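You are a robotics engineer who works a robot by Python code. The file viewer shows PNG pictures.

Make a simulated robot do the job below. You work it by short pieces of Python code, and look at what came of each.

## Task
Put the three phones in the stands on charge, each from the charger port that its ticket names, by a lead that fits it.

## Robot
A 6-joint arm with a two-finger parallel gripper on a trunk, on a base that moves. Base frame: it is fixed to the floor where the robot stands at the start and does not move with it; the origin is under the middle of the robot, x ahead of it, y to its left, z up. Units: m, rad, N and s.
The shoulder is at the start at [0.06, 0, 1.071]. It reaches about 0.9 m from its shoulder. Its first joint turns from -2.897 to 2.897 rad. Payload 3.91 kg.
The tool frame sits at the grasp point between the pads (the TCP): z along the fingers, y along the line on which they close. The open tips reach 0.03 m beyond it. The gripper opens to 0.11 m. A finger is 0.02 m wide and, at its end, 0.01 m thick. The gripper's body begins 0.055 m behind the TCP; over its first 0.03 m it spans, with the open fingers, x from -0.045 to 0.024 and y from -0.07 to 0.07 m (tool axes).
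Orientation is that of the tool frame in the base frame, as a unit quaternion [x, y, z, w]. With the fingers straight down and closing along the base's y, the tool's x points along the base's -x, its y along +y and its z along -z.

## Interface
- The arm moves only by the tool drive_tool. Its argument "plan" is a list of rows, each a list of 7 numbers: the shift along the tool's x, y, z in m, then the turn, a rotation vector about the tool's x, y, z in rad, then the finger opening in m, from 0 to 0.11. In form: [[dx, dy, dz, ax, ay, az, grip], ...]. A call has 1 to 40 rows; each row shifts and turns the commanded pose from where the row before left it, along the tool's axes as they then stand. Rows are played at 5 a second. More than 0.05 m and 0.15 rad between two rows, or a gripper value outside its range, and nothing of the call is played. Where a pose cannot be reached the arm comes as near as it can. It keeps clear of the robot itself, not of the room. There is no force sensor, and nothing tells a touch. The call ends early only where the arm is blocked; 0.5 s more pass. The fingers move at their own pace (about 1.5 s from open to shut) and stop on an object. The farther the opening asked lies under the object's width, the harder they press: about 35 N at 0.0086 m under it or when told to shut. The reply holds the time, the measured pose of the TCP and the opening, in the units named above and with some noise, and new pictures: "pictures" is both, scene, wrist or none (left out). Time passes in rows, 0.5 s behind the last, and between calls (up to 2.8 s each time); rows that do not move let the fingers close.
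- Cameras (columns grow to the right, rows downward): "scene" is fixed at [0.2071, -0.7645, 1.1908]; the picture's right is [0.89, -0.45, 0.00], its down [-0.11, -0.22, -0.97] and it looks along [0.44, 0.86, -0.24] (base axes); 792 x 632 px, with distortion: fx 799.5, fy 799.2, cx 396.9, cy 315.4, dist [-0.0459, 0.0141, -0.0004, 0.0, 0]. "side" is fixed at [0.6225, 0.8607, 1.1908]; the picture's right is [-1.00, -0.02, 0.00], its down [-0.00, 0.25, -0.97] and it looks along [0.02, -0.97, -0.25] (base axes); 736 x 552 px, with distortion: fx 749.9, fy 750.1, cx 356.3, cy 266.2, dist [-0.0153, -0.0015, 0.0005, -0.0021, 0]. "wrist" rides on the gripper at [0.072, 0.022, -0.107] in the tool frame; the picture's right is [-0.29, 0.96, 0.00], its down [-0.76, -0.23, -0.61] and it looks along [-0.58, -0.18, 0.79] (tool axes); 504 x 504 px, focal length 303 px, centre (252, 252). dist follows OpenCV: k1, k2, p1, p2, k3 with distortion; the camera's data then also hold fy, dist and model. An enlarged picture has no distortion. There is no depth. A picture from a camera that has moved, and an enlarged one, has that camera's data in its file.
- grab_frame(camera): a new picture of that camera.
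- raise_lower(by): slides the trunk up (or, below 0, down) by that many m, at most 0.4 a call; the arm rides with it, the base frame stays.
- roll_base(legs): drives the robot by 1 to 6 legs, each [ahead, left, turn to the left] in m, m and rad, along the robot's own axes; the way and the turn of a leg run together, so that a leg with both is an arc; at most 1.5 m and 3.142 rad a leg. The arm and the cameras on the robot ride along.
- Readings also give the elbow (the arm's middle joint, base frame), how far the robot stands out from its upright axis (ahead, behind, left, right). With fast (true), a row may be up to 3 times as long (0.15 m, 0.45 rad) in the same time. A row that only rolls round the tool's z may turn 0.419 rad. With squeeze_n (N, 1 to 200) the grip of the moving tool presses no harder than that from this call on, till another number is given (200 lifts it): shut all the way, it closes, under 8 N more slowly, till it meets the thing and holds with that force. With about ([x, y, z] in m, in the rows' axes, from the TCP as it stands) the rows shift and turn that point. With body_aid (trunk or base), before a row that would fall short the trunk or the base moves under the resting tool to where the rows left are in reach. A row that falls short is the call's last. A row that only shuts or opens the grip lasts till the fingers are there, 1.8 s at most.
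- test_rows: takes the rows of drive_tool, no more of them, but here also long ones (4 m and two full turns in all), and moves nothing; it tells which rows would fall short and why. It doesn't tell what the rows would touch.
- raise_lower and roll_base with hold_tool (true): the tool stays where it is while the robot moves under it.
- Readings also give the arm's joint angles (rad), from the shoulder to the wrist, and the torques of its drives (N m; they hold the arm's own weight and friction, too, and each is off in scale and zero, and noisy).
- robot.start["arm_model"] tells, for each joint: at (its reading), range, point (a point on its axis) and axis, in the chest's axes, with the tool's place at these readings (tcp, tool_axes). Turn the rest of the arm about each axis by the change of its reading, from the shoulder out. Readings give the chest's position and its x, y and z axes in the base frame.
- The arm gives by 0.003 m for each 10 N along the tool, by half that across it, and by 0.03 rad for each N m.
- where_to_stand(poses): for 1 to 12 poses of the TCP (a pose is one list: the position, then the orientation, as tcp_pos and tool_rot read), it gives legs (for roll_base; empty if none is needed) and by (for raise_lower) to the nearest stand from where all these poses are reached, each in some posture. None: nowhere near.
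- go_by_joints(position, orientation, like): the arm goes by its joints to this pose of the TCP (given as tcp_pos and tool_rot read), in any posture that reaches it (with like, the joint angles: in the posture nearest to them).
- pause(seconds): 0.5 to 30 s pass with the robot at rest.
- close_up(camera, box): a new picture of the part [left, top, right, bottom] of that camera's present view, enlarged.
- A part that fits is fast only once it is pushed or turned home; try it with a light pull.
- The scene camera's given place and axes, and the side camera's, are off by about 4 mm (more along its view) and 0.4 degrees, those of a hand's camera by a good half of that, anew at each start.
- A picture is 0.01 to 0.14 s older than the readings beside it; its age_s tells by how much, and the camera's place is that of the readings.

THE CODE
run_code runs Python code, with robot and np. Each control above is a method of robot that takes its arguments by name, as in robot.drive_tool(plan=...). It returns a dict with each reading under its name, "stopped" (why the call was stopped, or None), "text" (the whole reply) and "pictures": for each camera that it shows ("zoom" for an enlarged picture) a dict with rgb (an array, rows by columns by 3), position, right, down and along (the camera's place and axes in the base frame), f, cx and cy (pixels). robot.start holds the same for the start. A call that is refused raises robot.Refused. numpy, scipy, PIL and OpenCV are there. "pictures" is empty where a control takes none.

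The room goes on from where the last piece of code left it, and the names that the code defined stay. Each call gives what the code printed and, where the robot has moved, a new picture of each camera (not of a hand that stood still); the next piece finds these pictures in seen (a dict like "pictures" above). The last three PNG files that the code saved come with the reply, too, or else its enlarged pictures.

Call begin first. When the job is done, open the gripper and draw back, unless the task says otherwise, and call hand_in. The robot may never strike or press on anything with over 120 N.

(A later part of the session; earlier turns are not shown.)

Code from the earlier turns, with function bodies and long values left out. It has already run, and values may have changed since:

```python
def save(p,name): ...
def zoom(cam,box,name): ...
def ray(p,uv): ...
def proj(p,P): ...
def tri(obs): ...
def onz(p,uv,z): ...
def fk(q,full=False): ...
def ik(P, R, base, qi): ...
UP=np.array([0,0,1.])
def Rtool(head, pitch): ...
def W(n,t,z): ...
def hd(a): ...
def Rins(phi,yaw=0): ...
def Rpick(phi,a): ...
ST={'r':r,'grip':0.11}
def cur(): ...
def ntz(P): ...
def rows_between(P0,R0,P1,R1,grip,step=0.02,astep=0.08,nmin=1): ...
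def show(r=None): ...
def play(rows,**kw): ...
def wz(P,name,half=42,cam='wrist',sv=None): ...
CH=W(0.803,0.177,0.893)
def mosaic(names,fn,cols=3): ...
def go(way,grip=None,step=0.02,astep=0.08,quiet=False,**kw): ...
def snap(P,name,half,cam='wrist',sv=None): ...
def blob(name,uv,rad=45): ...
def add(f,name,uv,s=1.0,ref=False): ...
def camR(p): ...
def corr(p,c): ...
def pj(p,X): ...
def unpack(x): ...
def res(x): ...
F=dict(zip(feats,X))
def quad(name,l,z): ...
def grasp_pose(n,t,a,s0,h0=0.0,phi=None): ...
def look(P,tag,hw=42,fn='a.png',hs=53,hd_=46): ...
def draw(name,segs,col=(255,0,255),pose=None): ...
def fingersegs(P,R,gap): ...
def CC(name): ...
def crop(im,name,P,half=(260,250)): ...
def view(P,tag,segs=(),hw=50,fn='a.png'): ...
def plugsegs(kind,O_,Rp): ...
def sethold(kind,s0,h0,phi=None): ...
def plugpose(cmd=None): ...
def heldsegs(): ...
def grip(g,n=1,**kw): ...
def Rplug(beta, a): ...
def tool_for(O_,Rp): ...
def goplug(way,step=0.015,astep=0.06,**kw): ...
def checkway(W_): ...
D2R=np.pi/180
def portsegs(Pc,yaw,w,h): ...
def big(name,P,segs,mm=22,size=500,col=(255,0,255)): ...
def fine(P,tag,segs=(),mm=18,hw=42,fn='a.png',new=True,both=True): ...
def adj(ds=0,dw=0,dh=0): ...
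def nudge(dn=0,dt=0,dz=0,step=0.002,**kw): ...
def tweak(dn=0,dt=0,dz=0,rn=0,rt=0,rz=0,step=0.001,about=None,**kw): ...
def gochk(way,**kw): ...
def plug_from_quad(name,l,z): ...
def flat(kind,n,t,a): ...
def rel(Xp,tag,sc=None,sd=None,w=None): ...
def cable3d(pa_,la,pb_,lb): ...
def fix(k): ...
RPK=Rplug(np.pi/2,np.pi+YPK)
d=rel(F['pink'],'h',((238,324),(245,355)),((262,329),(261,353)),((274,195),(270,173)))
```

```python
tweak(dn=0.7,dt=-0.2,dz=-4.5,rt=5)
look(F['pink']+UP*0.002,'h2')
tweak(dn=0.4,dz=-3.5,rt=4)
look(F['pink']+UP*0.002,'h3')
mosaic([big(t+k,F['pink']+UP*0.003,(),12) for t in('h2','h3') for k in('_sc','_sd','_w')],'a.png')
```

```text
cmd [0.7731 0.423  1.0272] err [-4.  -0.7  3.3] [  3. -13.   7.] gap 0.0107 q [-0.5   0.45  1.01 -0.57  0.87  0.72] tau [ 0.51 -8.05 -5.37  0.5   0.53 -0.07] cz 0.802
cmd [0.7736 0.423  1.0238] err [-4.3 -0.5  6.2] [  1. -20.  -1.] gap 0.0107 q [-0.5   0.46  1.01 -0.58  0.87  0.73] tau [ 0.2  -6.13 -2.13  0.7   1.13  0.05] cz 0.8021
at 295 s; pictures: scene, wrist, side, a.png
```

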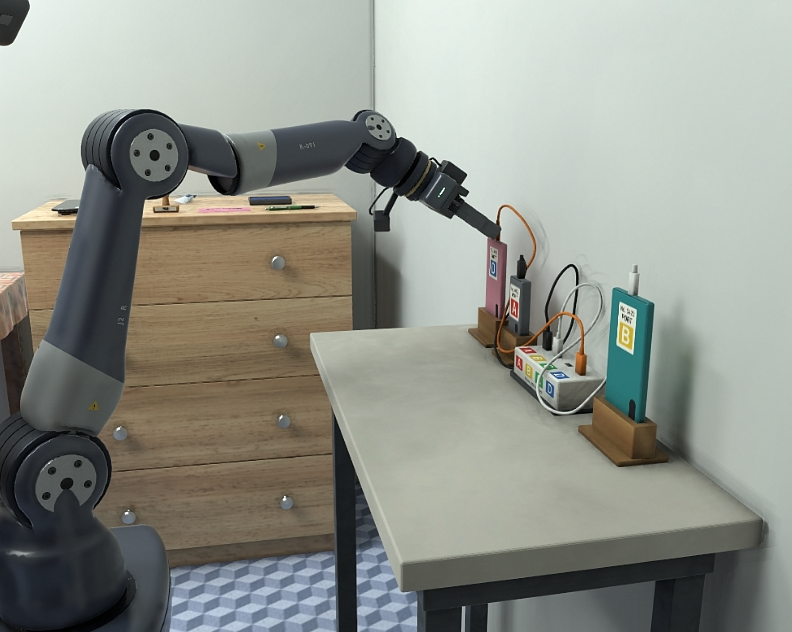

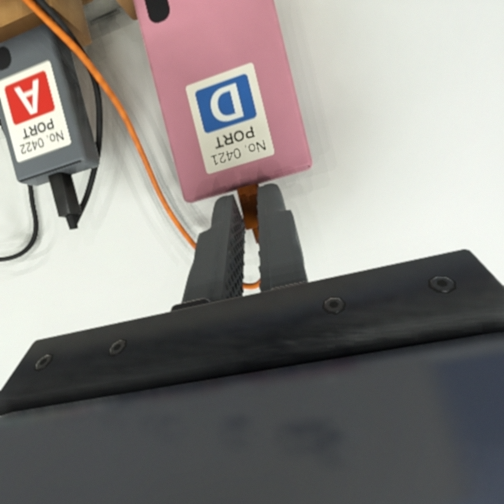

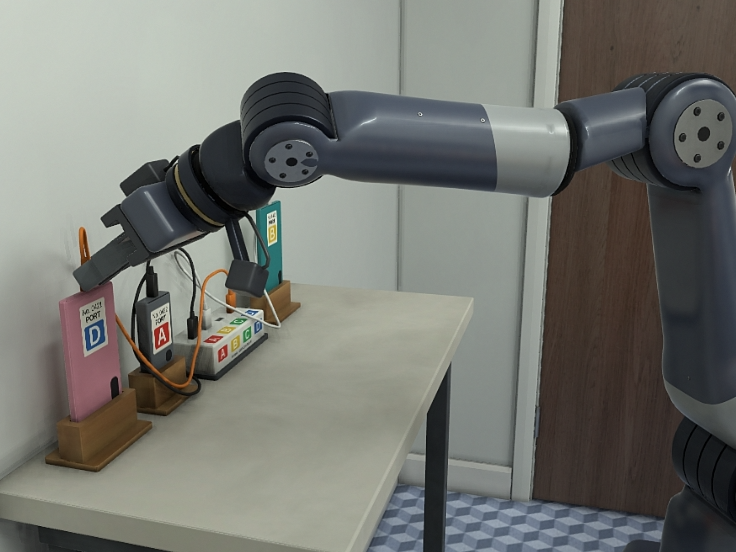

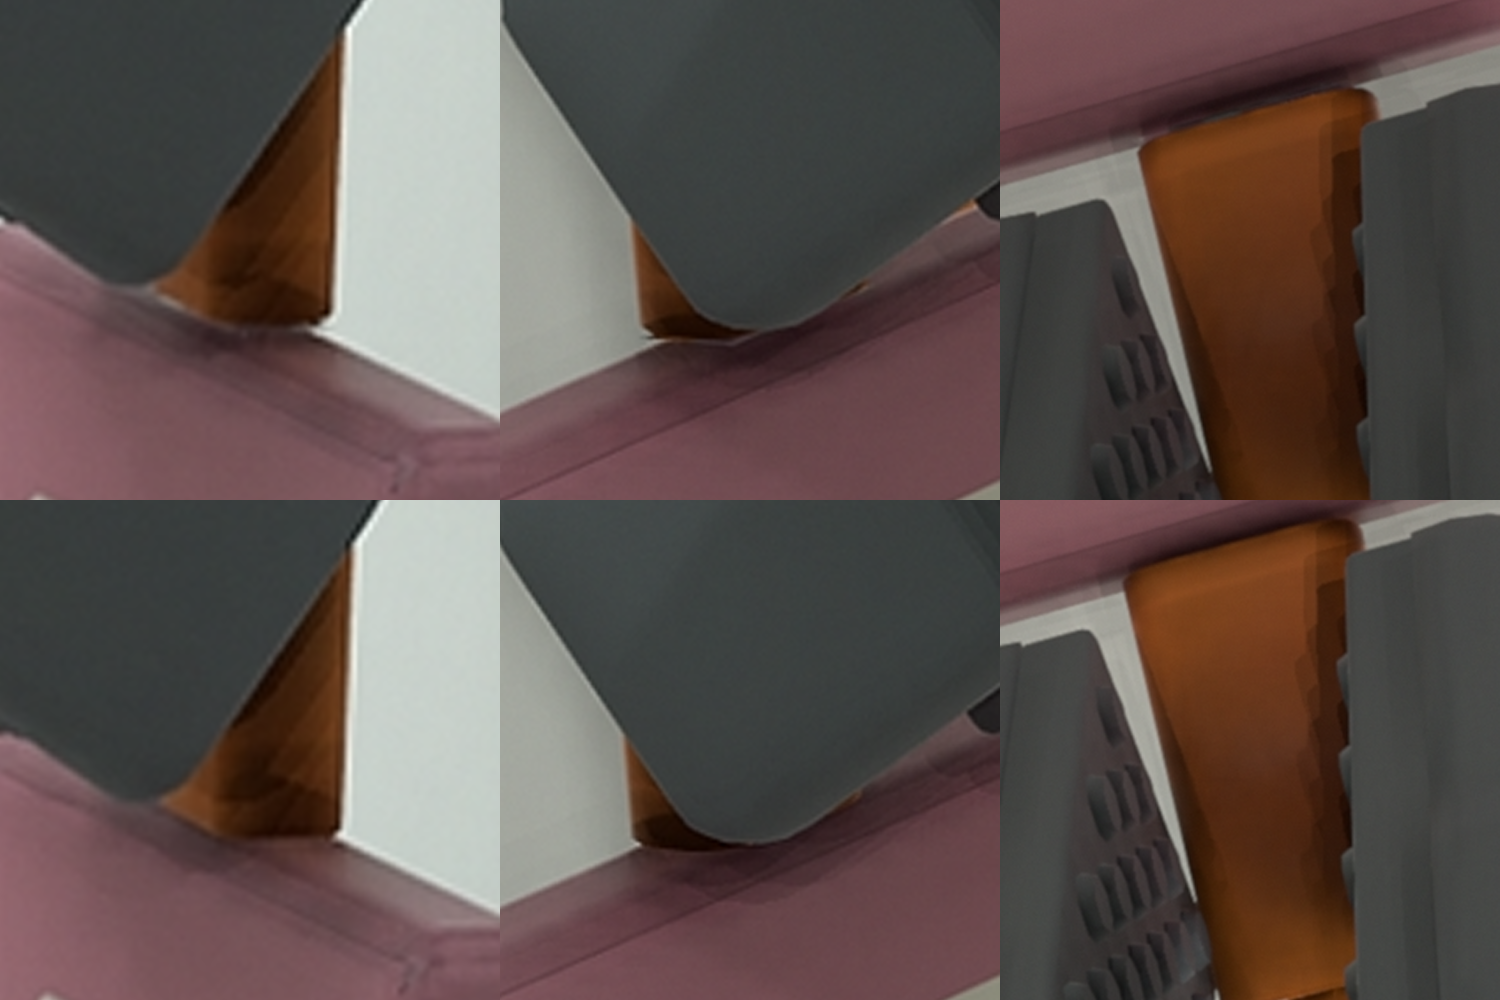

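```python
tweak(dn=0.1,dz=-1.5,rt=2)
Rn=tool_for(F['pink'],RPK)[1]
go([(W(0.7718,0.4230,1.0305),Rn)],step=0.002,astep=0.01)
nudge(dz=2.8,step=0.001)
look(F['pink']+UP*0.002,'h2')
nudge(dz=-3.3,step=0.001)
grip(0.019,3)
P,R=ST['cmd']
go([(P-R[:,2]*0.04,R)],step=0.007)
go([(P-R[:,2]*0.09+UP*0.0,R)],step=0.02)
look(F['pink']+UP*0.01,'h3')
mosaic([big('h2'+k,F['pink']+UP*0.003,(),12) for k in('_sc','_sd','_w')]+[big('h3'+k,F['pink']+W(0,0,0.012),(),24) for k in('_sc','_sd','_w')],'a.png')
```

```text
cmd [0.7737 0.423  1.0223] err [-4.1 -0.4  7.7] [  1. -20.  -3.] gap 0.0107 q [-0.5   0.46  1.   -0.58  0.87  0.73] tau [-0.28 -4.88  0.64  1.38  1.21  0.02] cz 0.8018
cmd [0.7718 0.423  1.0305] err [-2.1  0.7 -0.8] [ 1.  0. -3.] gap 0.0107 q [-0.5   0.46  1.01 -0.58  0.88  0.72] tau [  0.65 -11.69  -9.54  -0.19  -0.46  -0.06] cz 0.8009
cmd [0.7718 0.423  1.0333] err [-3.   0.2 -3.5] [ 0.  5. -3.] gap 0.0107 q [-0.5   0.46  1.   -0.57  0.89  0.72] tau [  0.46 -12.72 -12.19  -0.74  -0.87   0.  ] cz 0.801
cmd [0.7718 0.423  1.03  ] err [-2.5  1.4  0.4] [ 1. -5.  2.] gap 0.0107 q [-0.5   0.45  1.01 -0.58  0.87  0.73] tau [  0.41 -10.52  -9.5   -0.09  -0.32  -0.11] cz 0.8011
gap 0.0187 None
cmd [0.7391 0.424  1.0529] err [-4.1 -0.6 -0.7] [-1. -2.  1.] gap 0.0187 q [-0.54  0.37  1.06 -0.59  0.92  0.74] tau [ -0.02 -11.23 -11.07  -0.59  -0.57   0.  ] cz 0.801
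cmd [0.6981 0.4254 1.0816] err [-3.8  0.1 -2.1] [ 0. -2. -1.] gap 0.0187 q [-0.6   0.28  1.08 -0.61  1.    0.75] tau [  0.35  -9.66 -11.18  -0.53  -0.59  -0.05] cz 0.801
at 304 s; pictures: scene, wrist, side, a.png
```

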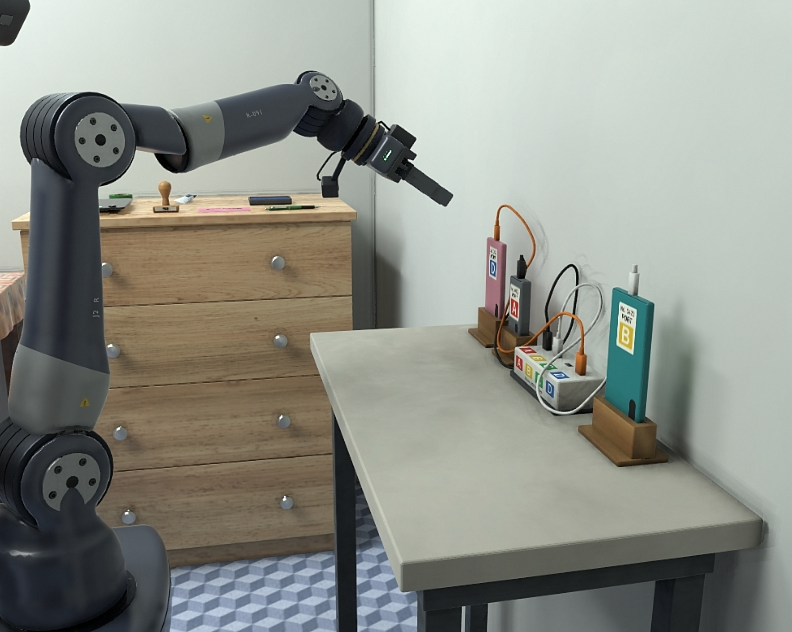

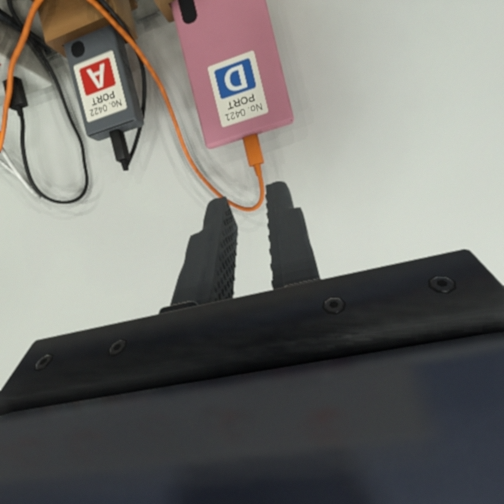

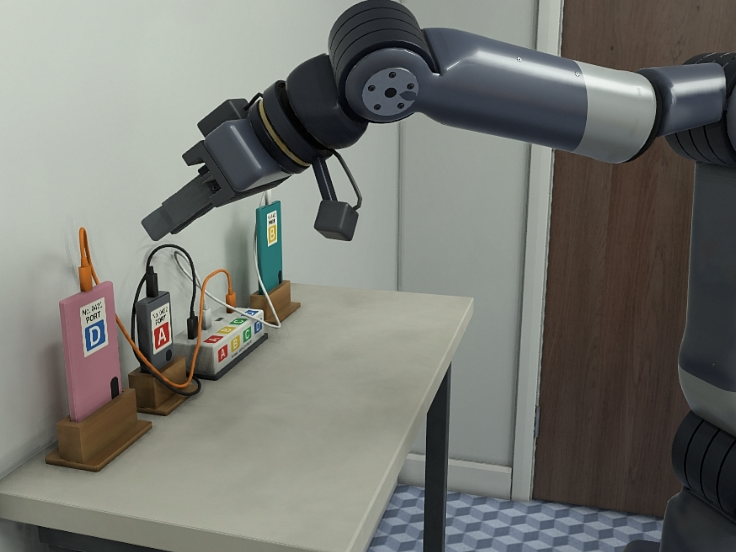

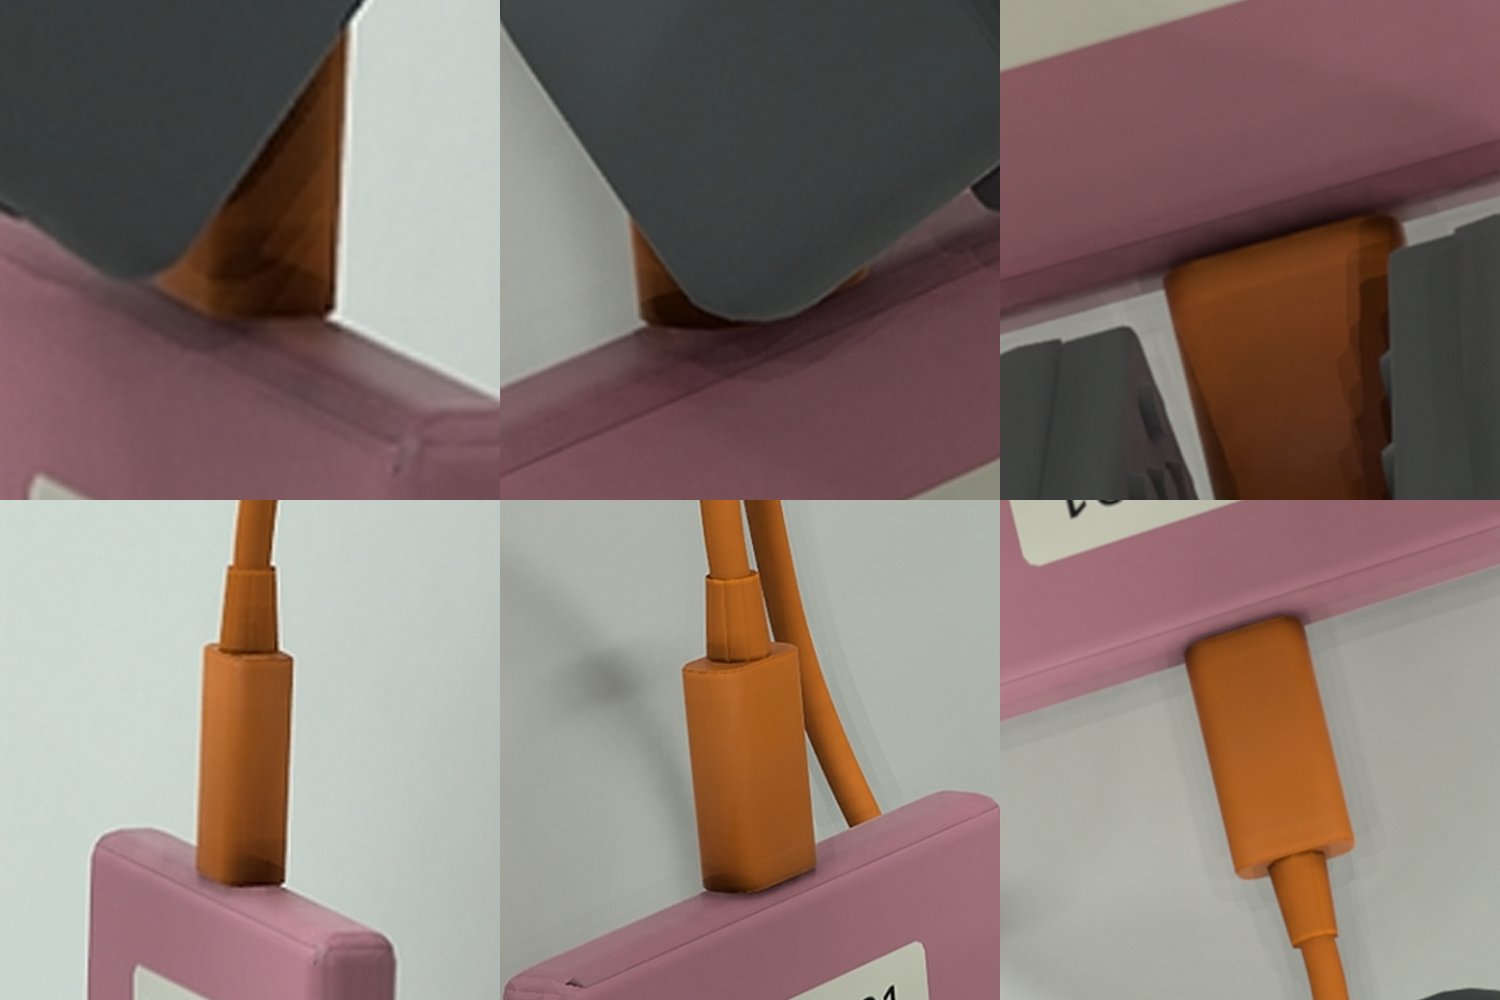

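```python
gochk([(W(0.64,0.3,1.05),Rins(40*D2R,0)),(W(0.66,0.19,0.97),Rins(38*D2R,0))],grip=0.11)
robot.pause(seconds=5)
ims=[]
for k in 'ABD':
    snap(F[k]+UP*0.012,'f'+k,42,'wrist'); ims.append(big('f'+k,F[k]+UP*0.012,(),26))
for k,cam in (('grey','side'),('teal','scene'),('pink','side')):
    snap(F[k]+UP*0.012,'f'+k,46 if cam=='side' else 53,cam); ims.append(big('f'+k,F[k]+UP*0.01,(),26))
mosaic(ims,'a.png')
snap(CH+UP*0.02,'f_sc',53,'scene'); snap(CH+UP*0.02,'f_sd',46,'side')
mosaic(['f_sc','f_sd'],'b.png')
```

```text
q min [-0.55 -0.01  1.15 -0.56  0.55 -0.07] max [0.03 0.23 1.66 0.05 0.98 0.7 ] err 0.0
cmd [0.66 0.19 0.97] err [-4.6  1.   0.8] [1. 0. 0.] gap 0.1101 q [ 0.04  0.02  1.68  0.05  0.55 -0.07] tau [  0.36  -5.65 -11.26  -0.06  -0.9    0.05] cz 0.801
at 312 s; pictures: scene, wrist, side, a.png, b.png
```

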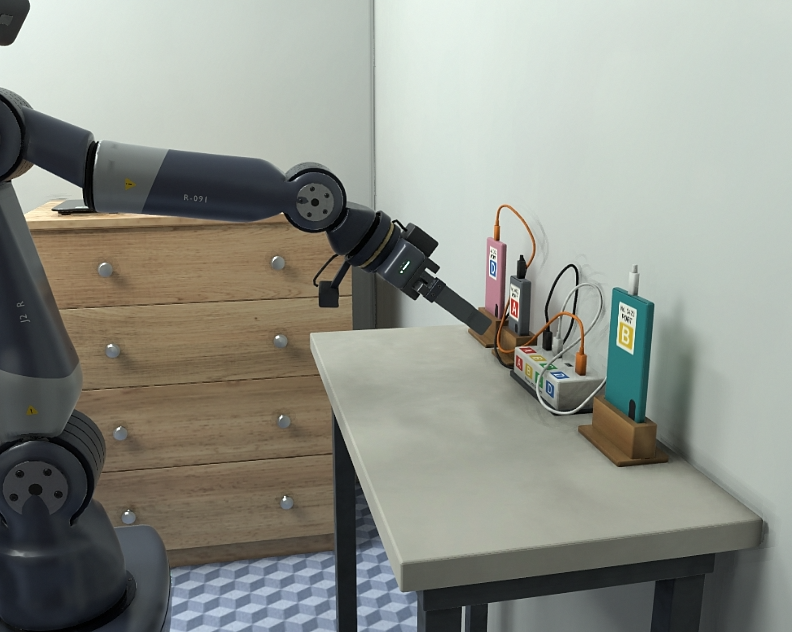

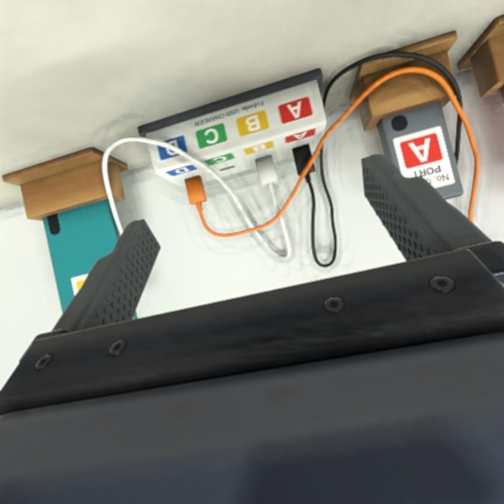

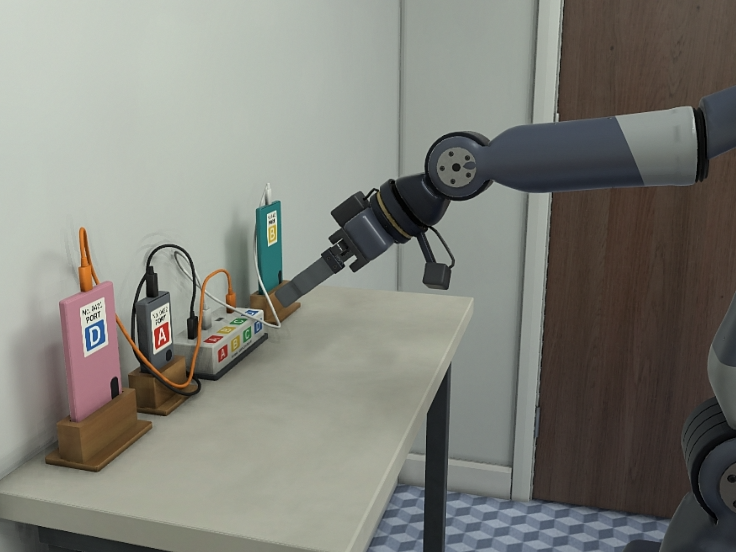

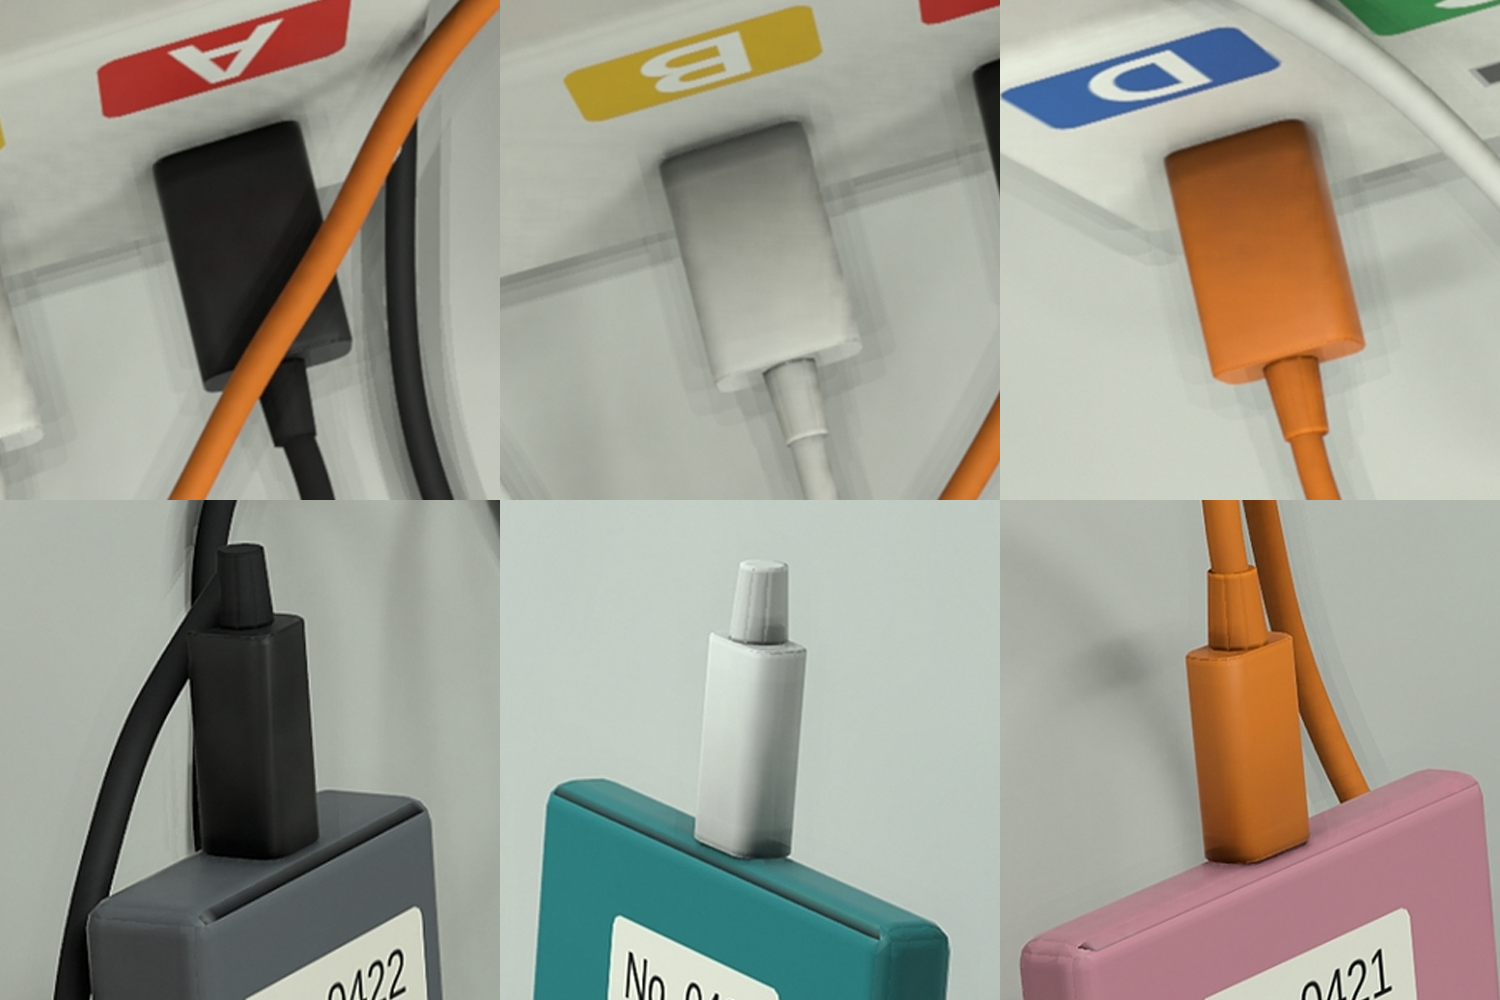

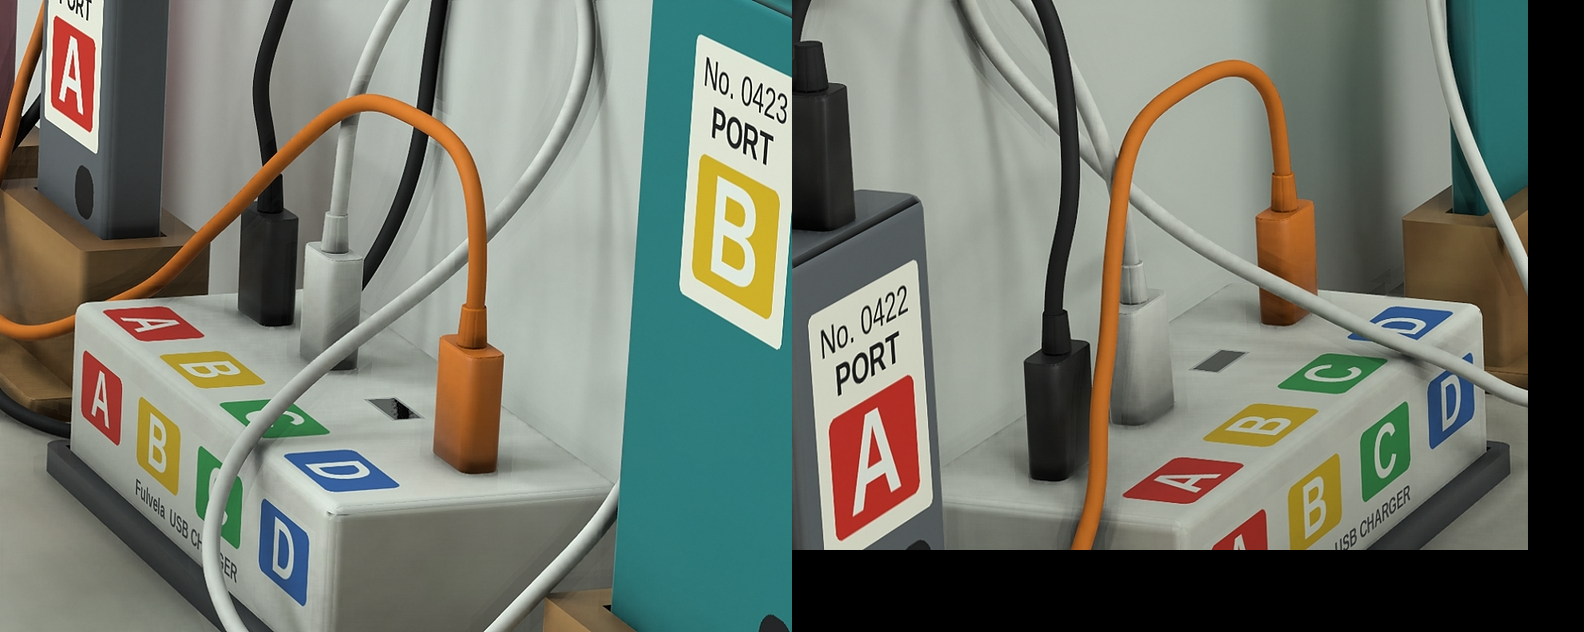

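```python
gochk([(W(0.60,0.19,1.04),Rins(45*D2R,0)),(W(0.52,0.19,1.12),Rins(55*D2R,0))],grip=0.11)
r=robot.pause(seconds=2); print(r['text'])
```

```text
q min [ 0.03 -0.18  1.26  0.03  0.65 -0.06] max [ 0.05 -0.02  1.63  0.04  1.46 -0.04] err 0.0
cmd [0.52 0.19 1.12] err [-2.2  0.2 -0.9] [-1. -1.  1.] gap 0.1101 q [ 0.05 -0.19  1.27  0.03  1.45 -0.05] tau [ 0.53 -2.62 -9.68  0.09 -0.68 -0.04] cz 0.8018
time_s: 316.2
tcp_pos: [0.5484, 0.059, 1.1192]
tool_rot: [0.116, 0.946, -0.037, 0.299]
finger_gap: 0.1101
joint angles: [0.052, -0.19, 0.0, 1.267, 0.031, 1.454, -0.047]
joint torques: [0.19, -2.69, 0.42, -9.91, 0.06, -0.6, -0.05]
elbow: [0.1392, 0.1785, 1.1525]
trunk travel left (down, up): [-0.241, 0.349]
robot x, y, heading: [0.1699, 0.1634, -0.245]
stands out: [0.415, 0.296, 0.296, 0.296]
chest position: [0.1732, 0.1621, 0.8018]
chest axes: [[0.9706, -0.2409, 0.0001], [0.2409, 0.9706, -0.0004], [0.0, 0.0004, 1.0]]
at 316 s; pictures: scene, wrist, side
```

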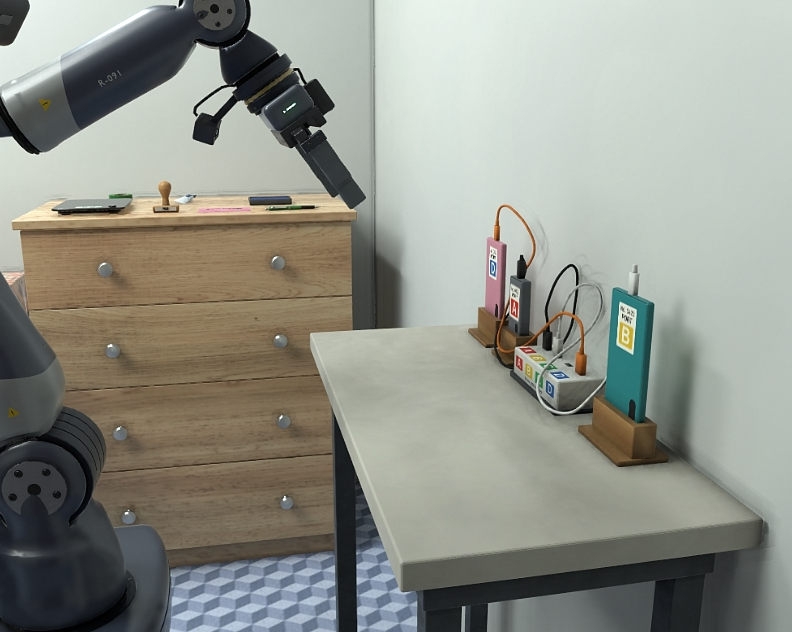

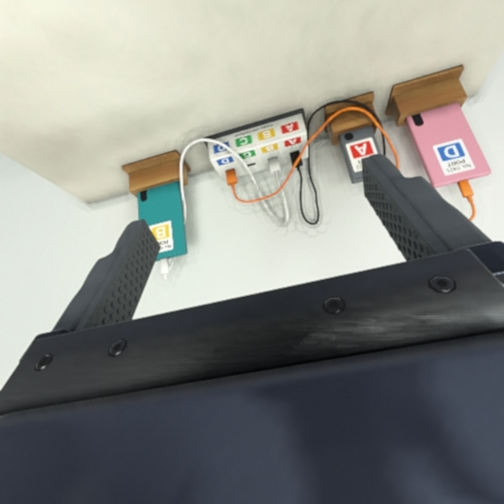

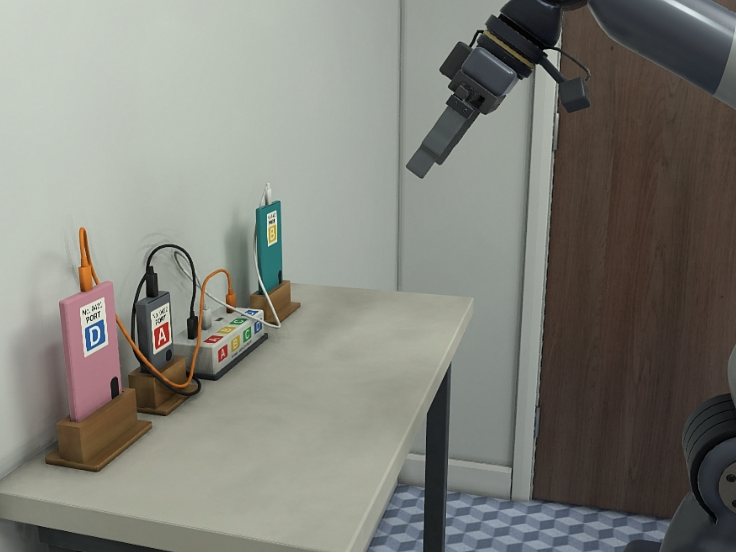

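Request:
hand_in()

```text
Handed in.
```

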